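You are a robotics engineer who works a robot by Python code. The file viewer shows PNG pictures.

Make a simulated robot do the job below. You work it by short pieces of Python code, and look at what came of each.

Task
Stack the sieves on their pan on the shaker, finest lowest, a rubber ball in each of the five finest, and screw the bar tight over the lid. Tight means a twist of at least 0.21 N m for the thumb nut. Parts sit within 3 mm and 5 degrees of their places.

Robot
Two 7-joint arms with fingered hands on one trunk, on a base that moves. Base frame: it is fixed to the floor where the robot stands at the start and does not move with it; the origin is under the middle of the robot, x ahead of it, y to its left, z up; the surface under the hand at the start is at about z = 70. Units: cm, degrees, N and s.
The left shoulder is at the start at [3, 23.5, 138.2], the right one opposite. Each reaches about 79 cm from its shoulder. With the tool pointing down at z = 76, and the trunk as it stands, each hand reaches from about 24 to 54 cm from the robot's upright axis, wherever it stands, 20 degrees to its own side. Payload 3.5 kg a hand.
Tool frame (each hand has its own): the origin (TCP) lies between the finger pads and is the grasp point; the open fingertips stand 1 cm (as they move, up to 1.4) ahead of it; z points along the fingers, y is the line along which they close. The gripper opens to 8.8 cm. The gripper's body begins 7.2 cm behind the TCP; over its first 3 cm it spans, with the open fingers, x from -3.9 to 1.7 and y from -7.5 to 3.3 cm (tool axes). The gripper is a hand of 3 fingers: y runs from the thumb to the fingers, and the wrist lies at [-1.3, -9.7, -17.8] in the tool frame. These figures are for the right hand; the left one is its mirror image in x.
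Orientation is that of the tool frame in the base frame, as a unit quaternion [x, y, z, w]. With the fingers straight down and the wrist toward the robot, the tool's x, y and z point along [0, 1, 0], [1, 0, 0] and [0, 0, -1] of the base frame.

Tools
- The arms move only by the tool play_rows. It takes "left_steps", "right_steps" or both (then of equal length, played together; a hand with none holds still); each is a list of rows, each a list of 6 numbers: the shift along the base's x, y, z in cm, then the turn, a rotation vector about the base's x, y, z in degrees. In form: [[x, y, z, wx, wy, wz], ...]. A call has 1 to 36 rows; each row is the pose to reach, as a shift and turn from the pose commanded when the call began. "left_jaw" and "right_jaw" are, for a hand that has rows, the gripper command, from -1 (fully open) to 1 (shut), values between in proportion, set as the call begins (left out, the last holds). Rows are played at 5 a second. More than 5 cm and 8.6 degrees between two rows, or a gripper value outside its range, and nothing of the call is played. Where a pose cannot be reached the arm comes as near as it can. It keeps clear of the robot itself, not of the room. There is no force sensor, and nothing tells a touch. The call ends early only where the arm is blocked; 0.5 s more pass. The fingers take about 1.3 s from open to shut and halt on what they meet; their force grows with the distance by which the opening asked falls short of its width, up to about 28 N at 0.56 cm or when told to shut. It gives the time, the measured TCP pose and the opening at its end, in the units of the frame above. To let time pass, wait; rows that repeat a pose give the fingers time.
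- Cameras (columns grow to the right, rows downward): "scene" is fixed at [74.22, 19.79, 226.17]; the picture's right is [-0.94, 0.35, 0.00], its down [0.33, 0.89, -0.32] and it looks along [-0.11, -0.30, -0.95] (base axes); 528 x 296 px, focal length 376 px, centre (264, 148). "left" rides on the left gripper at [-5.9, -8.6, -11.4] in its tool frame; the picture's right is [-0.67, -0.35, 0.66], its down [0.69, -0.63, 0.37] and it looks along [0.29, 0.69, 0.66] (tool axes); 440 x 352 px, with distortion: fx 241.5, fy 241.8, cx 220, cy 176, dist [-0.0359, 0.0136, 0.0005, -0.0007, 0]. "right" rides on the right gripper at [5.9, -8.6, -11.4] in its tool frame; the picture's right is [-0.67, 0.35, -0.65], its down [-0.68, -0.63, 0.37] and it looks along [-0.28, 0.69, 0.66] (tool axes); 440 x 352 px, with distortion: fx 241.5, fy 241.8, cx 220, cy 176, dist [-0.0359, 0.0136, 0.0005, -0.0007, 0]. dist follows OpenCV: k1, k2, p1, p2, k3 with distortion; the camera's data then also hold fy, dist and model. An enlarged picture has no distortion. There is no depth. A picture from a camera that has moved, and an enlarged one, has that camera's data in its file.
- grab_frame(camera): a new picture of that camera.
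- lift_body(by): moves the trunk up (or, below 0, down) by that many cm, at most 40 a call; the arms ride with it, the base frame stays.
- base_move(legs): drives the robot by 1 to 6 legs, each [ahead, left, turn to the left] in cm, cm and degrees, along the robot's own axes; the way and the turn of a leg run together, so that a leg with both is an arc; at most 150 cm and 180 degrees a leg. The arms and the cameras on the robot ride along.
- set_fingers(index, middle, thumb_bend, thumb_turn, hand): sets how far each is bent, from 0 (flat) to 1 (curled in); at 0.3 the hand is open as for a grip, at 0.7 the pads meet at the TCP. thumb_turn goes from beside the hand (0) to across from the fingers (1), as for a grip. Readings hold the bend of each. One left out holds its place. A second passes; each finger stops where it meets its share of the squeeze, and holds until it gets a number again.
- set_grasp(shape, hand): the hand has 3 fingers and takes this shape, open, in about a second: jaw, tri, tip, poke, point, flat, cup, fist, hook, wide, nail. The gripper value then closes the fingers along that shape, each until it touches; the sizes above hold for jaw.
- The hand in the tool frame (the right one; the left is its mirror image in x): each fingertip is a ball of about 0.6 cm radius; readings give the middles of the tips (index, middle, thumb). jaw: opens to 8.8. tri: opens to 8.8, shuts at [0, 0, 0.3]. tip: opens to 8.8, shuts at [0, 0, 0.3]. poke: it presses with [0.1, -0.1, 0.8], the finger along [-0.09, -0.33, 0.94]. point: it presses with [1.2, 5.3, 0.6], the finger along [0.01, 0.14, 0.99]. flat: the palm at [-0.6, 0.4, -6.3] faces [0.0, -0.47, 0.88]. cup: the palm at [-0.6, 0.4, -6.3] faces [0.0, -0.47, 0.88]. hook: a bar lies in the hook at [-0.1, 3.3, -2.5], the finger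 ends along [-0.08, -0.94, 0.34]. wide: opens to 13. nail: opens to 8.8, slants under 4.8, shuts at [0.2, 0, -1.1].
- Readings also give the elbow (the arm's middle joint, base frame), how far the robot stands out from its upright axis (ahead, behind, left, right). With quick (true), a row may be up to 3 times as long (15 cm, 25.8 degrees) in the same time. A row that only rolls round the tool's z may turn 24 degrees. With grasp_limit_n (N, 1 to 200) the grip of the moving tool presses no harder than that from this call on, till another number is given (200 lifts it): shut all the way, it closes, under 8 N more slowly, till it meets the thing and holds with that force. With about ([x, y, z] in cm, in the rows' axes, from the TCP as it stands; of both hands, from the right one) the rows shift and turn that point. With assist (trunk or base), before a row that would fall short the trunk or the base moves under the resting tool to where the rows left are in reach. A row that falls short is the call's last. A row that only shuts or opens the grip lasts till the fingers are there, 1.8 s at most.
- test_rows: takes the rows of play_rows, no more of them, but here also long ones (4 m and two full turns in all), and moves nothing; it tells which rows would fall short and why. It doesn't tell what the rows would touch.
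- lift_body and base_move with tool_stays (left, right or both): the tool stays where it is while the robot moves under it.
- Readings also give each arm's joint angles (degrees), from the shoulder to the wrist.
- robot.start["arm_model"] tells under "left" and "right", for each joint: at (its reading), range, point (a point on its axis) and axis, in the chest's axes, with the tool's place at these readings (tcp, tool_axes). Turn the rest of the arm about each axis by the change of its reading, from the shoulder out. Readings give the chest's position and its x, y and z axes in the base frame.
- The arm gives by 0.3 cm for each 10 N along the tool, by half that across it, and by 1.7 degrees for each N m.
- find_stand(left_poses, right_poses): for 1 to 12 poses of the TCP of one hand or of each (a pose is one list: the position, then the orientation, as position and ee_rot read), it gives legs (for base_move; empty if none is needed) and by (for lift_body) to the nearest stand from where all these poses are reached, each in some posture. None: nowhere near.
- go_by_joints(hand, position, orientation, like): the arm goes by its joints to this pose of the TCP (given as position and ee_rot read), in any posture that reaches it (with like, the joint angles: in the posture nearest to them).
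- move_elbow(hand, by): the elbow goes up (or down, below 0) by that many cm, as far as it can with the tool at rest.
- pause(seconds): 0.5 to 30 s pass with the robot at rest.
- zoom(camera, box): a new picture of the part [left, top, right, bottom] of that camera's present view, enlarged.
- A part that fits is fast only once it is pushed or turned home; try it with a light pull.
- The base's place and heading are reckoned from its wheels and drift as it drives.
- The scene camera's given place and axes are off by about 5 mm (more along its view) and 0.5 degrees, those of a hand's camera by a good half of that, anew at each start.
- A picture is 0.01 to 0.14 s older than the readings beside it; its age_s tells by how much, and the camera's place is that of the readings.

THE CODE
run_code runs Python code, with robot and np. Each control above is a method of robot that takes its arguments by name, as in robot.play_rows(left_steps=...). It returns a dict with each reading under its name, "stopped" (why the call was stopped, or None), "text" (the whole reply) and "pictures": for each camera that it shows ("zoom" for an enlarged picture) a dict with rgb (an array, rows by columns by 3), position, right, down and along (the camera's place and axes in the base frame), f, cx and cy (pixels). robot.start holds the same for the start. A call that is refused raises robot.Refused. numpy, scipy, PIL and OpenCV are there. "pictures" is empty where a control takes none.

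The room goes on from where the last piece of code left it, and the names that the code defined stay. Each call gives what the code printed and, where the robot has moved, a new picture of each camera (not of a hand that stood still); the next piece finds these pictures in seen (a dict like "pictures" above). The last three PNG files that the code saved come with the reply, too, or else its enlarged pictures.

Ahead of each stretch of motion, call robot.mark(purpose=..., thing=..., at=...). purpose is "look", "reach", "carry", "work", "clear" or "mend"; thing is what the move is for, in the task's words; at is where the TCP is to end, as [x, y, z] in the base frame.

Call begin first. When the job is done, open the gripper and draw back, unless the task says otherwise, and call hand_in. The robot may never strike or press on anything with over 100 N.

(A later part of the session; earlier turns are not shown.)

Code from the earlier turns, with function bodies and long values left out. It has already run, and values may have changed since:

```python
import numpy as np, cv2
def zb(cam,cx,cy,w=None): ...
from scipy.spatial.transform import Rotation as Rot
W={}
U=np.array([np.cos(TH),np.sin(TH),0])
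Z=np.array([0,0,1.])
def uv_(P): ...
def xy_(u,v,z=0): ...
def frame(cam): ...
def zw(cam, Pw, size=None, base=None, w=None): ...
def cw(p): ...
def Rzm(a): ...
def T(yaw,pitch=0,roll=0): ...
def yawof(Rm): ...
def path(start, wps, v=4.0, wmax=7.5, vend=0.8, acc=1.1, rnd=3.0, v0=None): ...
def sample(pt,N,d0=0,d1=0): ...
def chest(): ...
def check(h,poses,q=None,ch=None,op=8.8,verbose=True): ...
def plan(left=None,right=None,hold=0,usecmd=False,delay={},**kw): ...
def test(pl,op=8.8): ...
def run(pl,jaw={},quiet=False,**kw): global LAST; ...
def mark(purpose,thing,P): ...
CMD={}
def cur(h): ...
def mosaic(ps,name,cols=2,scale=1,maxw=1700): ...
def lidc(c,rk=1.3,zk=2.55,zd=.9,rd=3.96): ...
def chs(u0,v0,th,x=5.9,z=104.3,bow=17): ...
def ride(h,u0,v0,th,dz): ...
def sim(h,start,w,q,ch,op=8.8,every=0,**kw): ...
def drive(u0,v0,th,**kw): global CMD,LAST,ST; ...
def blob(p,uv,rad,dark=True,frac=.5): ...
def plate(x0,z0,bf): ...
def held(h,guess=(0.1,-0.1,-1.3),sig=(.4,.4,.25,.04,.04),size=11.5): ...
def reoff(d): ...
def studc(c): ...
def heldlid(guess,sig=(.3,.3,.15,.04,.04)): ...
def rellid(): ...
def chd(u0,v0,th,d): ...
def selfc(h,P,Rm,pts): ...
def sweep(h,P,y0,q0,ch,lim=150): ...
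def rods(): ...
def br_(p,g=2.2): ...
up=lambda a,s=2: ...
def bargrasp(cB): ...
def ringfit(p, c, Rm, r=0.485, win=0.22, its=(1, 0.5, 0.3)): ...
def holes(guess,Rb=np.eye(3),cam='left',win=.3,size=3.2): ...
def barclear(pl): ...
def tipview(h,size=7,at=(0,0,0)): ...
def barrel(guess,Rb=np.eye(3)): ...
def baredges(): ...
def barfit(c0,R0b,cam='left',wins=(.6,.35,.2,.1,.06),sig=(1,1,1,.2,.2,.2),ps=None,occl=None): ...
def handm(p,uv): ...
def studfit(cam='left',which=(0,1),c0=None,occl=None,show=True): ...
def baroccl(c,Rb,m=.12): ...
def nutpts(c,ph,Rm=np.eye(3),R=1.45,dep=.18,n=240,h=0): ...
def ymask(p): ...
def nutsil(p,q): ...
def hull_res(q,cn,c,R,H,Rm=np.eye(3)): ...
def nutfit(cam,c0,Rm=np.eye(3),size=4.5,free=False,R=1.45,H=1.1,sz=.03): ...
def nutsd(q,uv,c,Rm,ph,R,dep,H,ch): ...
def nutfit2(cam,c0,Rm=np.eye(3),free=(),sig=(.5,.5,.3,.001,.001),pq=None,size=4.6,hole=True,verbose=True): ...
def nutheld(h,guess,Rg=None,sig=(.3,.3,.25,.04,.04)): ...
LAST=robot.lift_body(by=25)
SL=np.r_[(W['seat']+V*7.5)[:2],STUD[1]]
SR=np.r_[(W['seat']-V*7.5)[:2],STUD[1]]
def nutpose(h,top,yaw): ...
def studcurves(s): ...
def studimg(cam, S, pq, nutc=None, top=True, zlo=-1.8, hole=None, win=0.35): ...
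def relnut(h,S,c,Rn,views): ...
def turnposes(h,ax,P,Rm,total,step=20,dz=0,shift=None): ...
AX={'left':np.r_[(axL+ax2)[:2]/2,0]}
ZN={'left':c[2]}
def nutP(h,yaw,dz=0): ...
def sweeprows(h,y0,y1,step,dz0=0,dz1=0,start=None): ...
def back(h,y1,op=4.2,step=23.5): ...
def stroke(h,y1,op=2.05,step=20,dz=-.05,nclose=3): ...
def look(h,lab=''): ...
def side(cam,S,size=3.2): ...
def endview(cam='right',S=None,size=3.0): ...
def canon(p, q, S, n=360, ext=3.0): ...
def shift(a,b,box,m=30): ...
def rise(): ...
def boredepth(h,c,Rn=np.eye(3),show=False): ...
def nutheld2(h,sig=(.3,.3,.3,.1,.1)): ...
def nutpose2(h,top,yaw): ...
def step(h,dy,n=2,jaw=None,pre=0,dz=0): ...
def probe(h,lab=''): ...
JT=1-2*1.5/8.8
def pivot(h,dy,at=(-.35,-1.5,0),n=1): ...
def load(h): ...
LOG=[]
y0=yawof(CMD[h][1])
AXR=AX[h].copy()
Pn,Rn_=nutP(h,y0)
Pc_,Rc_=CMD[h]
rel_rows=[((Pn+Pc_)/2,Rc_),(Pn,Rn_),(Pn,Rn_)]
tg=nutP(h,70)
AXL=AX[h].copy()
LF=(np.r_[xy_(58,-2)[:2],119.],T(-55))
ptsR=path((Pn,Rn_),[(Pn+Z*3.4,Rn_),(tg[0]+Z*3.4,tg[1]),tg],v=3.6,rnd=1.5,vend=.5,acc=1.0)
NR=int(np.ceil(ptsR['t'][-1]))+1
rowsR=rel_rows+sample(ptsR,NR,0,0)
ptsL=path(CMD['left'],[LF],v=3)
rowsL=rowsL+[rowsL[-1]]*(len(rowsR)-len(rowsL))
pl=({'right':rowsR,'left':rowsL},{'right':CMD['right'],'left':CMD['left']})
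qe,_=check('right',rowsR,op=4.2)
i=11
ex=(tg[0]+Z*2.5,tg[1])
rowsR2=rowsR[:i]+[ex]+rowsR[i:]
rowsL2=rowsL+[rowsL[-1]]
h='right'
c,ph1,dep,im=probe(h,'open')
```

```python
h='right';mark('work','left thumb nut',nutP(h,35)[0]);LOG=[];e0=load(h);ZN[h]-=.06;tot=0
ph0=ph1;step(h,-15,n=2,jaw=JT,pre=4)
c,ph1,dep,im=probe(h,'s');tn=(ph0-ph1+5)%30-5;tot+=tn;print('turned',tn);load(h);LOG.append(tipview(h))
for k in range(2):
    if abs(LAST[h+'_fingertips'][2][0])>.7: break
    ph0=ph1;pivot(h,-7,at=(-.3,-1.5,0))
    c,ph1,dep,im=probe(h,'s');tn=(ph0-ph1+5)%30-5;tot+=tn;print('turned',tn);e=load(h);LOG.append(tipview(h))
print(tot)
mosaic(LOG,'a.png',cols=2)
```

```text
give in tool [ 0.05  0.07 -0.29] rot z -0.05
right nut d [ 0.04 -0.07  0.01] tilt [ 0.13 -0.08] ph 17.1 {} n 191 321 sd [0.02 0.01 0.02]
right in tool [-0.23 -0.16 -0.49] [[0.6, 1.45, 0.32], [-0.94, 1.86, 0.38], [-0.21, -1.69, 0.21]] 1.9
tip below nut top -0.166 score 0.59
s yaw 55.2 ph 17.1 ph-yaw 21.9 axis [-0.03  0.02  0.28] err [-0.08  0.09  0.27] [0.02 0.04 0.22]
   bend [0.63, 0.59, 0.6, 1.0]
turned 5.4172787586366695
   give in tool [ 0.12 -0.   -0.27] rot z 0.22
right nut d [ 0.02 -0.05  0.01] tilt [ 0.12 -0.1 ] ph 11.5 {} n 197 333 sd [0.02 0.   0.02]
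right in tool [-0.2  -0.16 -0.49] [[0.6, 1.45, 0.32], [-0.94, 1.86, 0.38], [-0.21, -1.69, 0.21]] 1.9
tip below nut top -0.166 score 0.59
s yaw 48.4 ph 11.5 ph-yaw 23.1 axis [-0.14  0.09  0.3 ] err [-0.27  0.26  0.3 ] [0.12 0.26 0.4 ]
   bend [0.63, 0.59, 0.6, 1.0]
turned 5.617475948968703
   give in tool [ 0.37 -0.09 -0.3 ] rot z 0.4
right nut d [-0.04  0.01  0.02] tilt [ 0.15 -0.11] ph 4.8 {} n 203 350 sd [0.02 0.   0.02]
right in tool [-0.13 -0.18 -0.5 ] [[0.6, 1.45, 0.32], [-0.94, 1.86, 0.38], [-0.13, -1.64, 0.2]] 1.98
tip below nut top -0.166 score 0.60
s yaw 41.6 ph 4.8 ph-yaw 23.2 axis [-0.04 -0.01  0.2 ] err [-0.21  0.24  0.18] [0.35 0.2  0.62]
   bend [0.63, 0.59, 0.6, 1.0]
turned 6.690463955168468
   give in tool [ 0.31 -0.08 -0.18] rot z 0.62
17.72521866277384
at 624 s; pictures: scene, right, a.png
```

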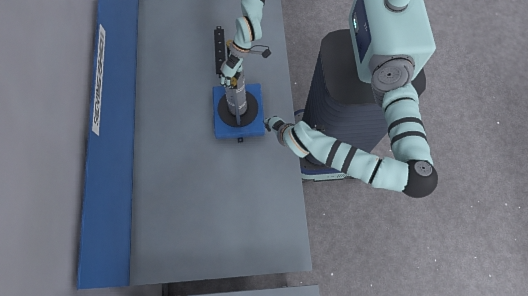

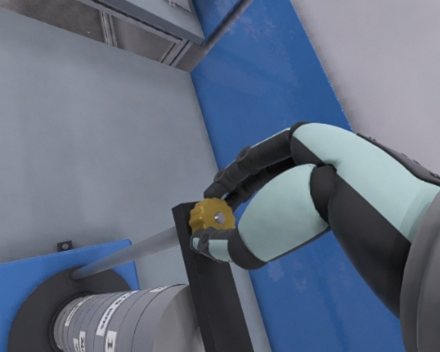

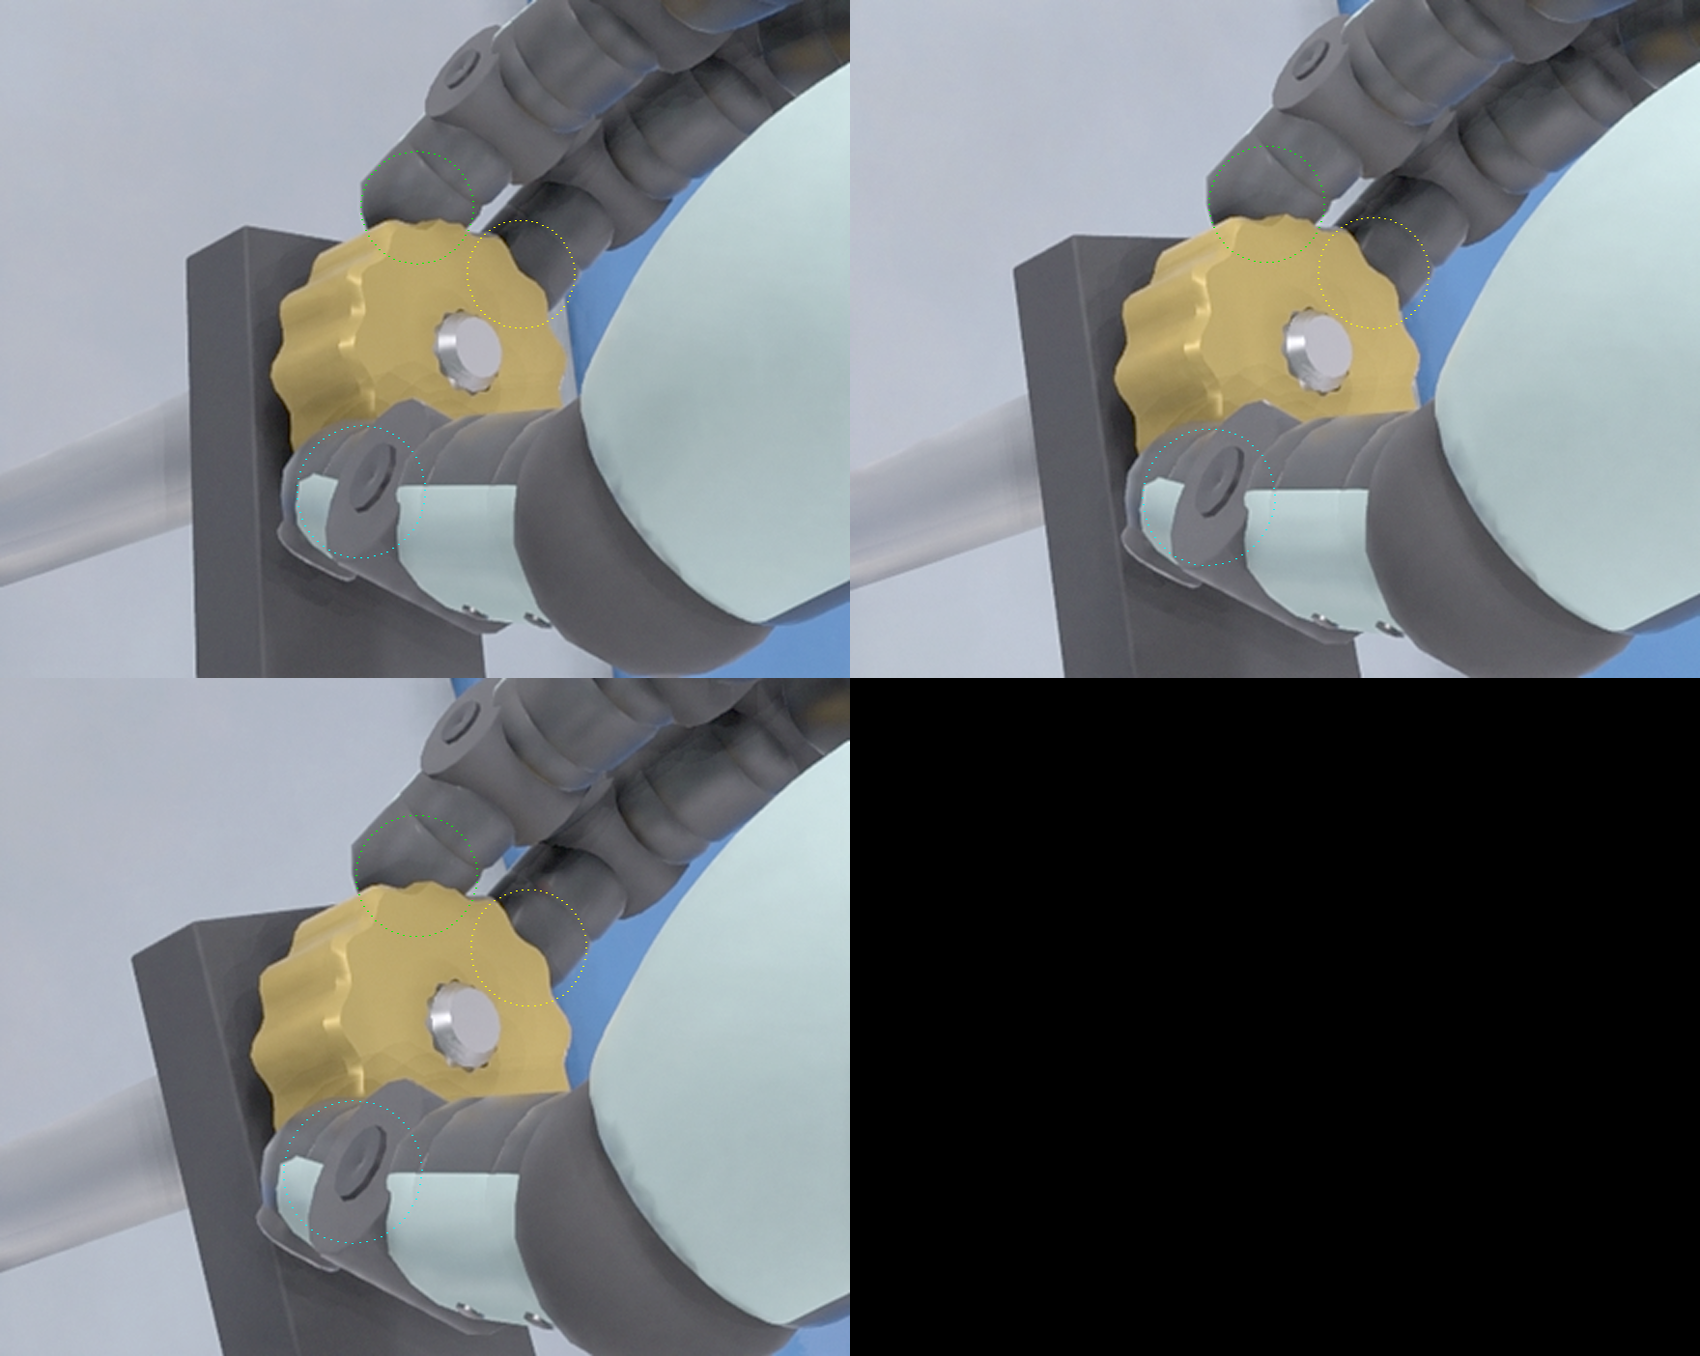

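```python
LOG=[]
def rz(h): P,Rm=cur(h);return np.degrees(Rot.from_matrix(Rm@CMD[h][1].T).as_rotvec())[2]
for k in range(3):
    ph0=ph1;pivot(h,-7,at=(-.2,-1.1,0))
    c,ph1,dep,im=probe(h,'s');tn=(ph0-ph1+5)%30-5;tot+=tn;print('turned',tn);e=load(h);LOG.append(tipview(h))
    if abs(LAST[h+'_fingertips'][2][0])>.65 or rz(h)>.92 or e[0]>.56: break
print(tot)
mosaic(LOG,'a.png',cols=2)
```

```text
right nut d [-0.06  0.02  0.02] tilt [ 0.18 -0.17] ph 30.7 {} n 218 374 sd [0.02 0.   0.02]
right in tool [-0.11 -0.2  -0.5 ] [[0.7, 1.44, 0.32], [-0.77, 1.81, 0.34], [-0.22, -1.73, 0.15]] 1.9
tip below nut top -0.166 score 0.60
s yaw 34.9 ph 0.7 ph-yaw 25.8 axis [0.03 0.15 0.26] err [-0.17  0.5   0.24] [0.31 0.05 0.95]
   bend [0.64, 0.59, 0.6, 1.0]
turned 4.070155984039985
   give in tool [ 0.53  0.01 -0.24] rot z 0.95
21.795374646813826
at 625 s; pictures: scene, right, a.png
```

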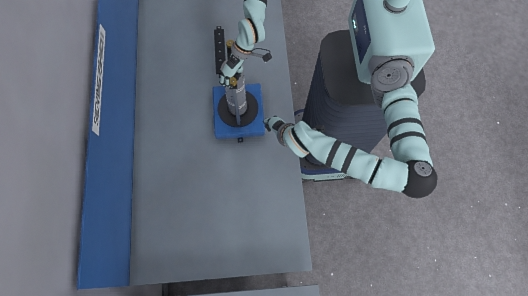

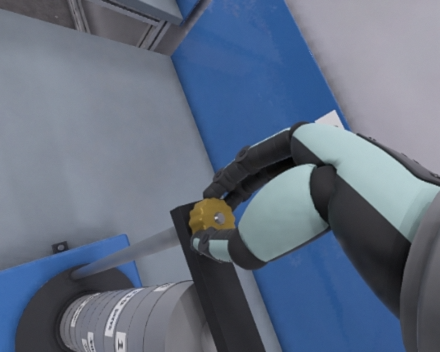

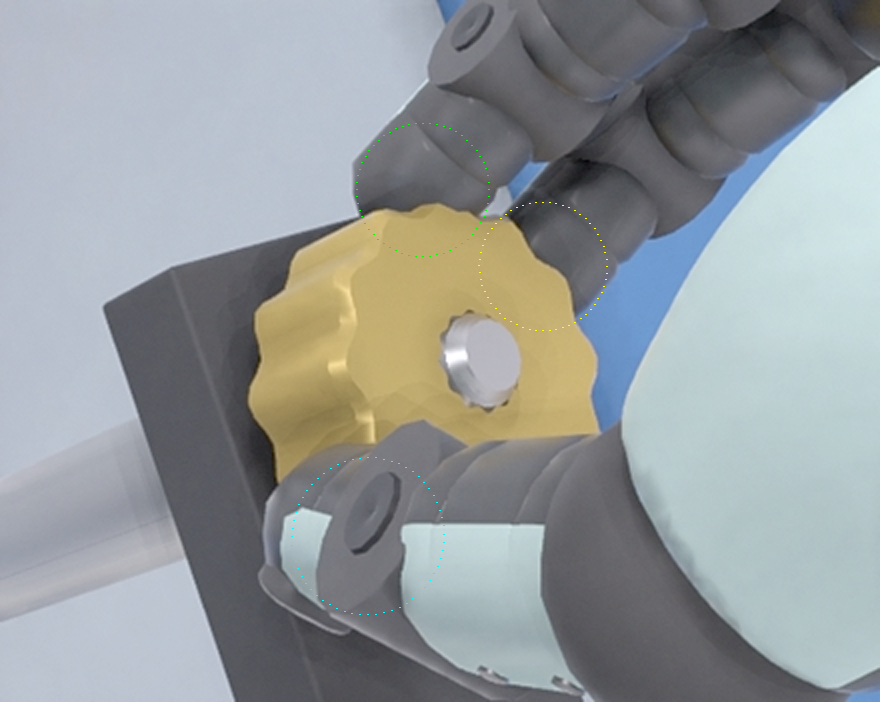

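```python
h='right';am=robot.start['arm_model'][h];Ra=np.array(am['tool_axes']).T if not isinstance(am['tool_axes'],dict) else None
print({k:(v if k!='joints' else '') for k,v in am.items()})
P1,Rm1=cur(h);q1=np.array(LAST[h+'_joint angles'])
mark('clear','left thumb nut',CMD[h][0])
run(({h:[CMD[h]]*2},{h:CMD[h]}),jaw={h:1-2*5.2/8.8},quiet=True)
P2,Rm2=cur(h);q2=np.array(LAST[h+'_joint angles'])
print('spring back: tool shift',(P1-P2)@Rm2,'rot (tool axes)',np.degrees(Rot.from_matrix(Rm2.T@Rm1).as_rotvec()),'dq',q1-q2)
c,ph1,dep,im=probe(h,'open');load(h)
mosaic(im+[tipview(h)],'a.png',cols=3)
for j in am.get('joints',[]): print(j)
```

```text
{'at': [-9.8, 111.73, -0.68, 125.75, 84.73, -47.1, 62.57], 'range': [[-66.0, 170.0], [-23.0, 147.0], [-147.0, 147.0], [2.0, 144.0], [-164.0, 164.0], [-164.0, 164.0], [-172.0, 172.0]], 'point': [[3.77, -17.09, 0.15], [3.43, -23.82, 0.18], [3.54, -32.21, 3.53], [6.66, -51.94, 10.85], [15.58, -49.66, 8.17], [30.95, -39.97, 1.26], [34.28, -39.99, -3.12]], 'axis': [[-0.0005, -0.9549, 0.297], [-0.9857, 0.0505, 0.1608], [0.0128, -0.9287, 0.3706], [0.1797, 0.3667, 0.9128], [0.7908, 0.498, -0.3558], [0.9143, -0.3993, 0.0676], [0.6049, -0.0022, -0.7963]], 'slides': [False, False, False, False, False, False, False], 'tcp': [40.71, -38.75, -16.49], 'tool_axes': [[0.0006, 1.0, -0.0023], [1.0, -0.0006, 0.0039], [0.0039, -0.0023, -1.0]]}
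spring back: tool shift [ 0.67 -0.15  0.03] rot (tool axes) [-0.06  0.17 -0.63] dq [-0.2  0.   0.2  0.3 -0.1  0.6 -0.6]
right nut d [-0.38  0.54 -0.04] tilt [-0.01 -0.26] ph 0.0 {} n 382 419 sd [0.01 0.   0.01]
right in tool [ 0.49 -0.33 -0.44] [[0.49, 3.2, 0.36], [-0.86, 3.16, 0.36], [-0.01, -3.36, 0.13]] 5.09
tip below nut top -0.162 score 0.61
open yaw 34.3 ph 0.0 ph-yaw 25.7 axis [0.07 0.09 0.23] err [ 0.19 -0.09  0.27] [0.13 0.05 0.31]
   bend [0.46, 0.46, 0.48, 1.0]
   give in tool [-0.15  0.15 -0.27] rot z 0.31
at 627 s; pictures: scene, right, a.png
```

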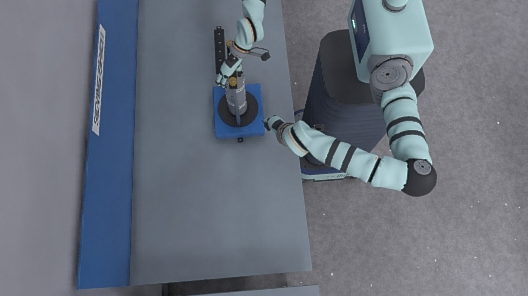

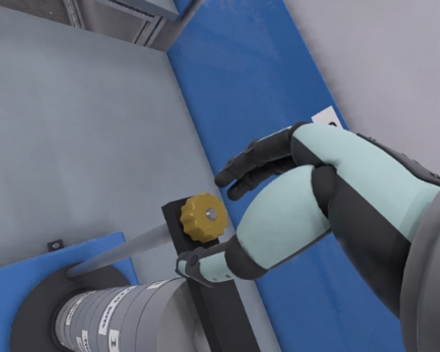

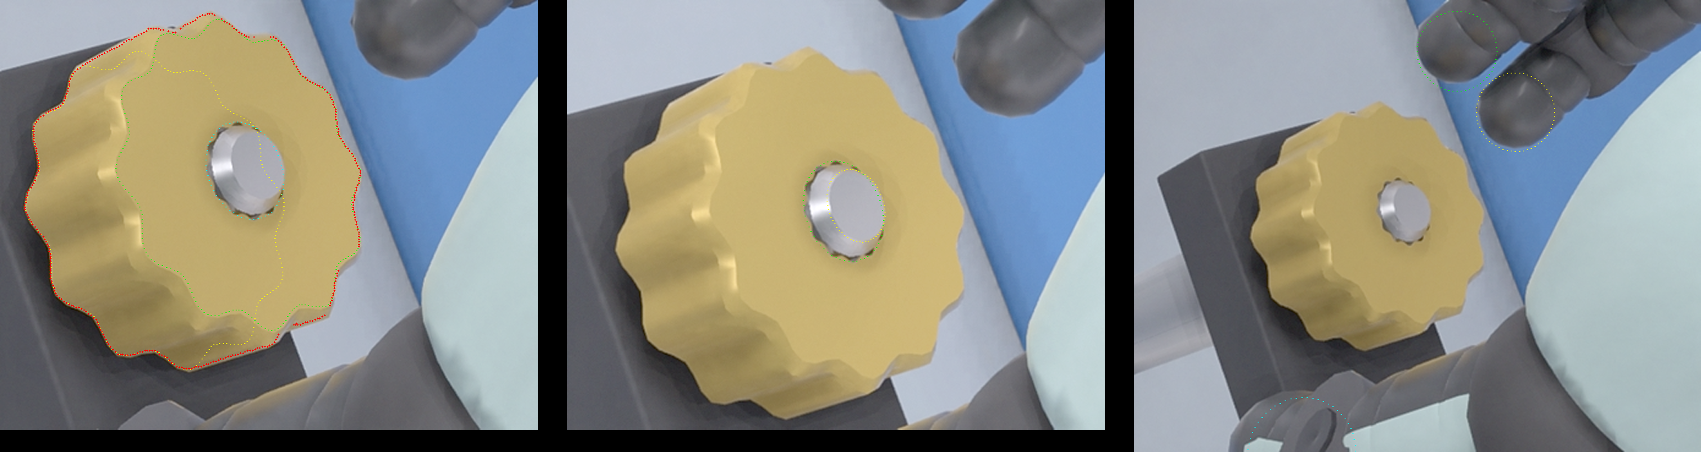

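```python
h='right';Pc_,Rc_=CMD[h];RF=(np.r_[xy_(58,-56)[:2],119.],T(55))
pl=plan(right=dict(w=[(Pc_+Z*4.2,Rc_),RF],rnd=2.0,v=4),usecmd=True)
n=len(pl[0]['right']);pl[0]['left']=[CMD['left']]*n;pl[1]['left']=CMD['left']
if test(pl):
    mark('clear','left thumb nut',RF[0])
    run(pl,jaw={'right':-1,'left':-1})
ims=[]
for cam in ('right','left'):
    ims.append(cv2.resize(br_(frame(cam)),None,fx=1.9,fy=1.9,interpolation=cv2.INTER_CUBIC))
mosaic(ims,'a.png',cols=2)
ims=[]
for cam in ('right','left'):
    for S in (SR,SL):
        p=zw(cam,S-Z*1.2,3.5)
        if p is not None: ims.append(canon(p,cw(p),S,n=600,ext=3.0))
mosaic(ims,'b.png',cols=2)
```

```text
right ik err 0.02 {'rod': (3.2, 'thumb', 'L'), 'low': (46.0, 'palm'), 'stack': (8.8, 'palm')} q [ 94.  99. -89. 130. 124. -50.   3.] elbow [ 33. -84. 141.]
left ik err 0.0 {'rod': (20.0, 'ind', 'L'), 'low': (50.6, 'palm'), 'stack': (29.2, 'palm')} q [ 70. 108. -67. 124. 138. -56. -15.] elbow [ 28.  20. 140.]
rows 13 arms apart 14.9 ('fing', 'cam')
['every row is in reach']
right uvz [ 57.99 -55.98 119.04] yaw 55.0 w 8.79 err [-0.01  0.02  0.04] rot err [-0.21  0.12 -0.04] elbow [ 33. -84. 141.] q [ 92.  98. -86. 131. 123. -51.   5.]
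left uvz [ 57.85  -2.24 119.17] yaw -55.0 w 8.76 err [-0.2  -0.19  0.17] rot err [-0.06 -0.21 -0.01] elbow [ 28.  20. 140.] q [ 70. 108. -67. 124. 138. -56. -15.]
at 631 s; pictures: scene, right, left, a.png, b.png
```

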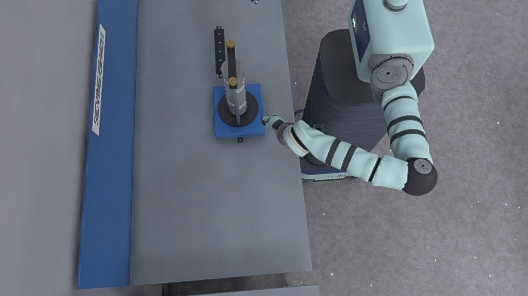

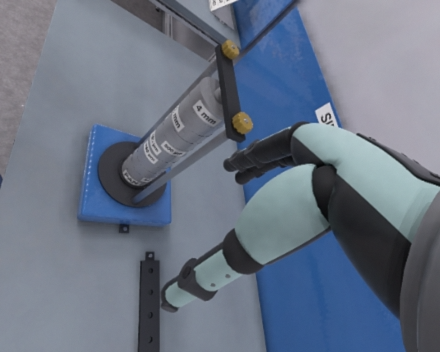

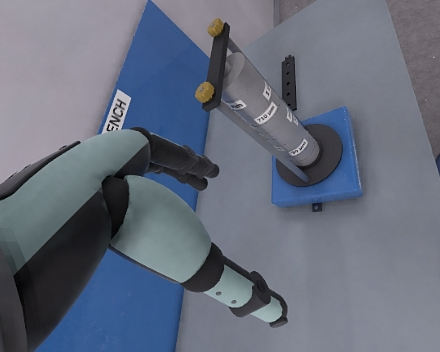

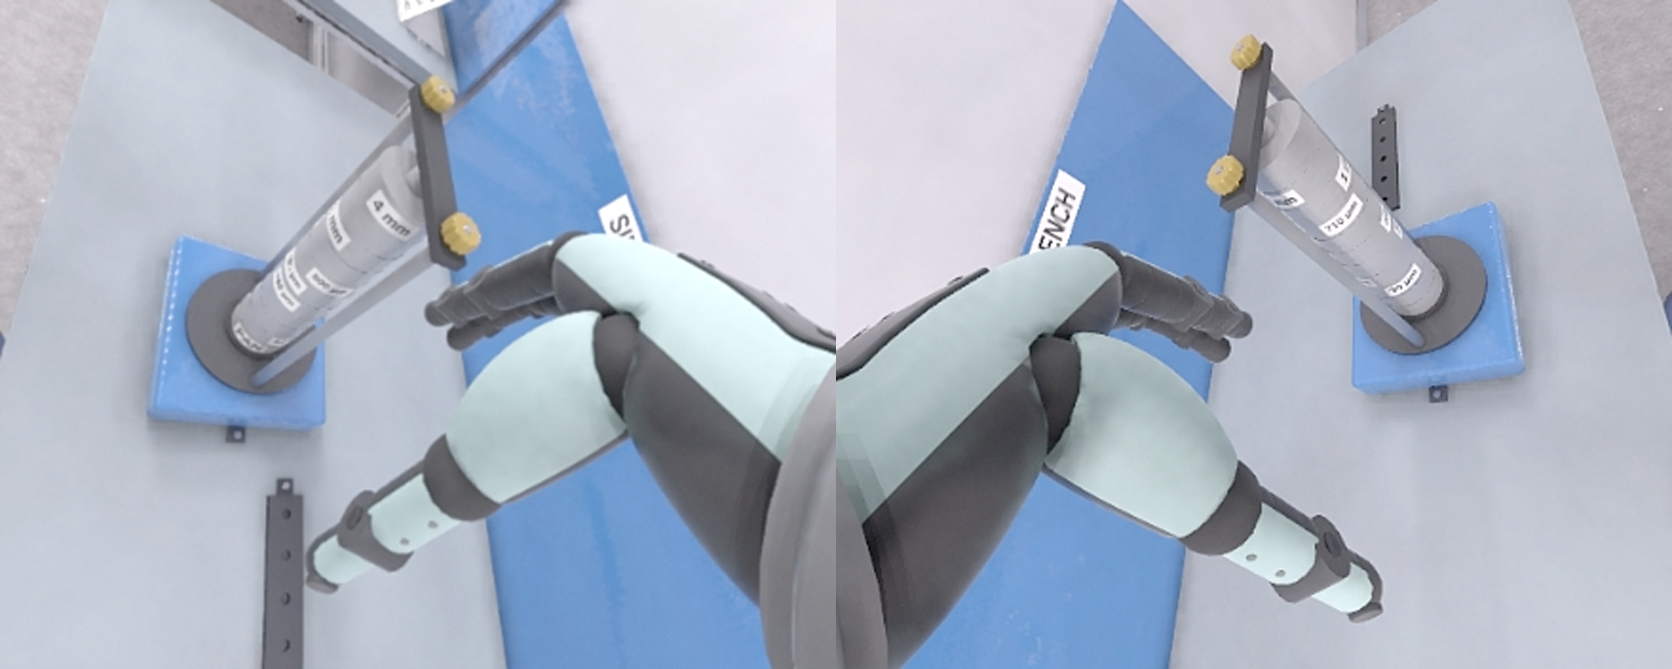

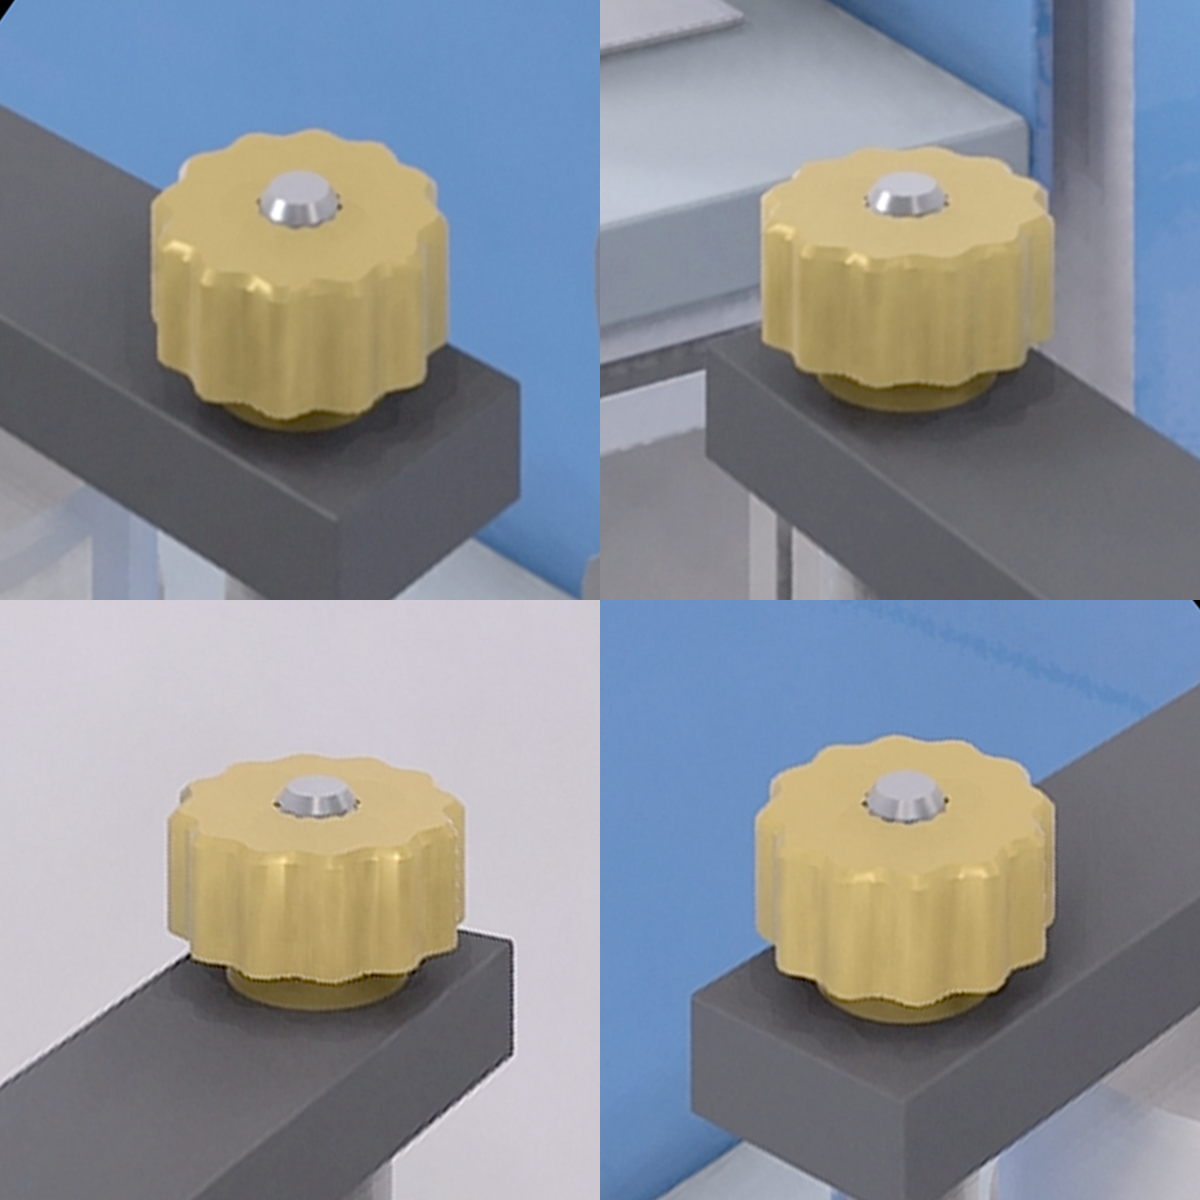

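```python
for cam,S in (('right',SR),('left',SL)):
    c,Rn,ph_,im=nutfit2(cam,S+U*.1-Z*.17,np.eye(3),sig=(.4,.4,.3,.01,.01));print(cam,'phase',round(np.degrees(ph_)%30,1))
def canon2(cam,z,ext=8,n=560):
    S=np.r_[W['seat'][:2],z+1.2];p=zw(cam,S-Z*1.2,ext*1.5);return canon(p,cw(p),S,n=n,ext=ext)
mosaic([canon2(cam,z) for cam in ('right','left') for z in (106,93,80)],'a.png',cols=3)
p=zb('scene',235,90,260);mosaic([cv2.resize(p['rgb'],None,fx=2,fy=2,interpolation=cv2.INTER_CUBIC)],'b.png')
```

```text
right nut d [-0.16  0.02 -0.08] tilt [ 0.04 -0.52] ph 18.6 {} n 110 170 sd [0.05 0.03 0.03]
right phase 18.6
left nut d [-0.16  0.02 -0.06] tilt [-0.36 -0.08] ph 29.9 {} n 91 158 sd [0.03 0.06 0.04]
left phase 29.9
at 631 s; pictures: a.png, b.png
```

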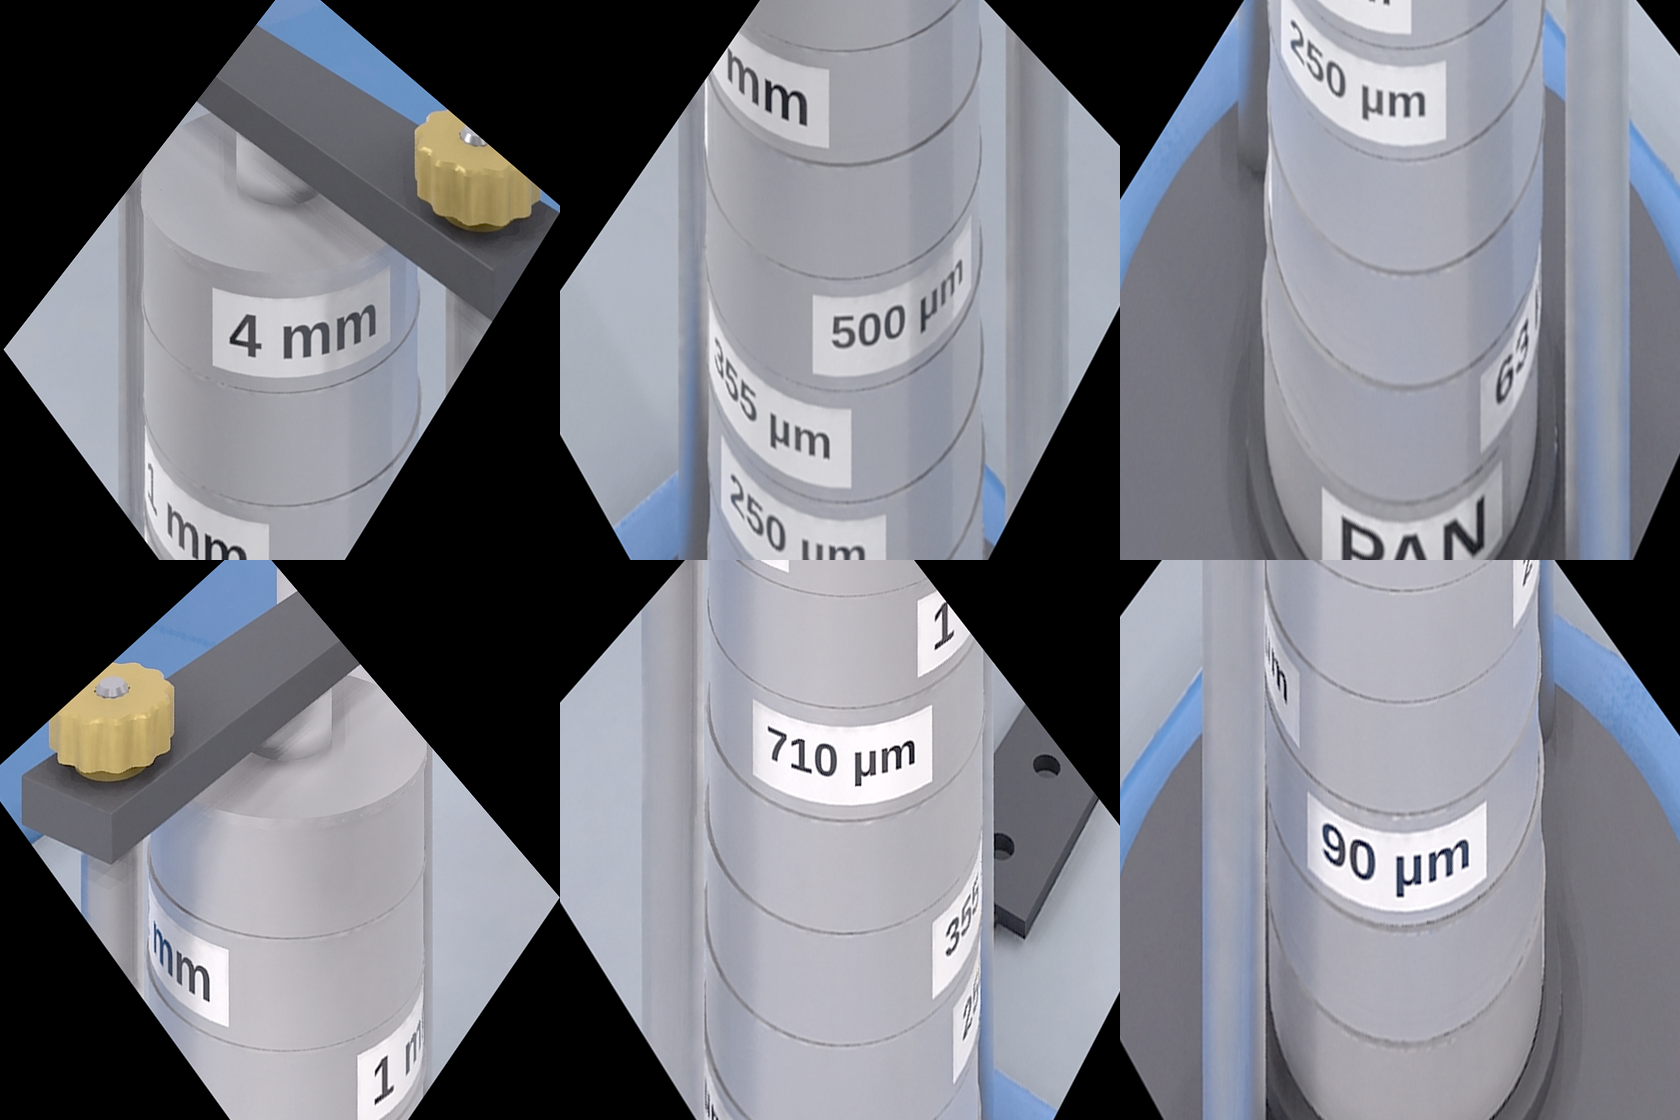

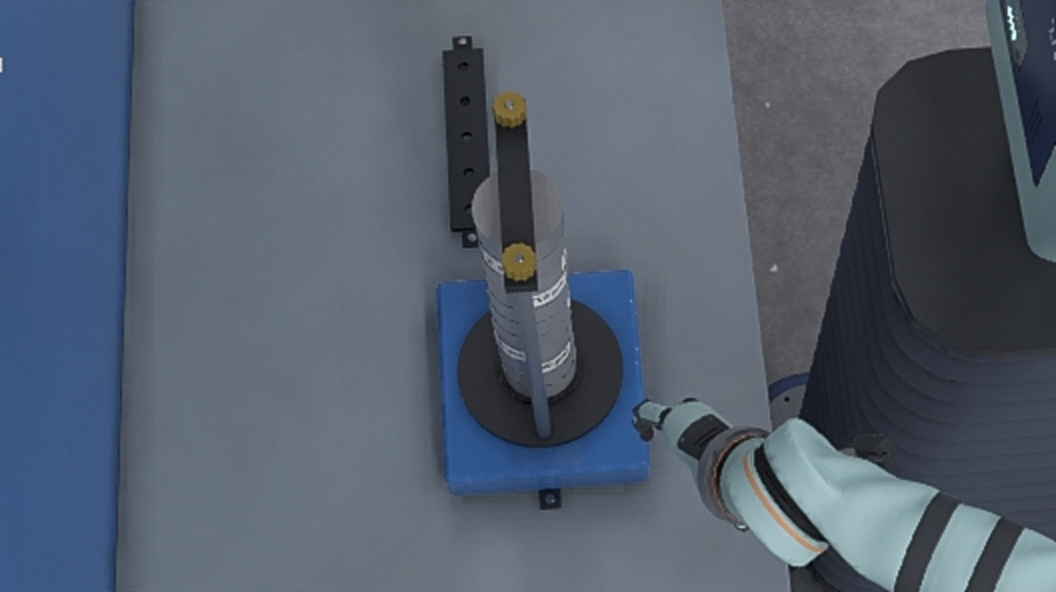

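Request:
hand_in()

```text
Handed in.
```

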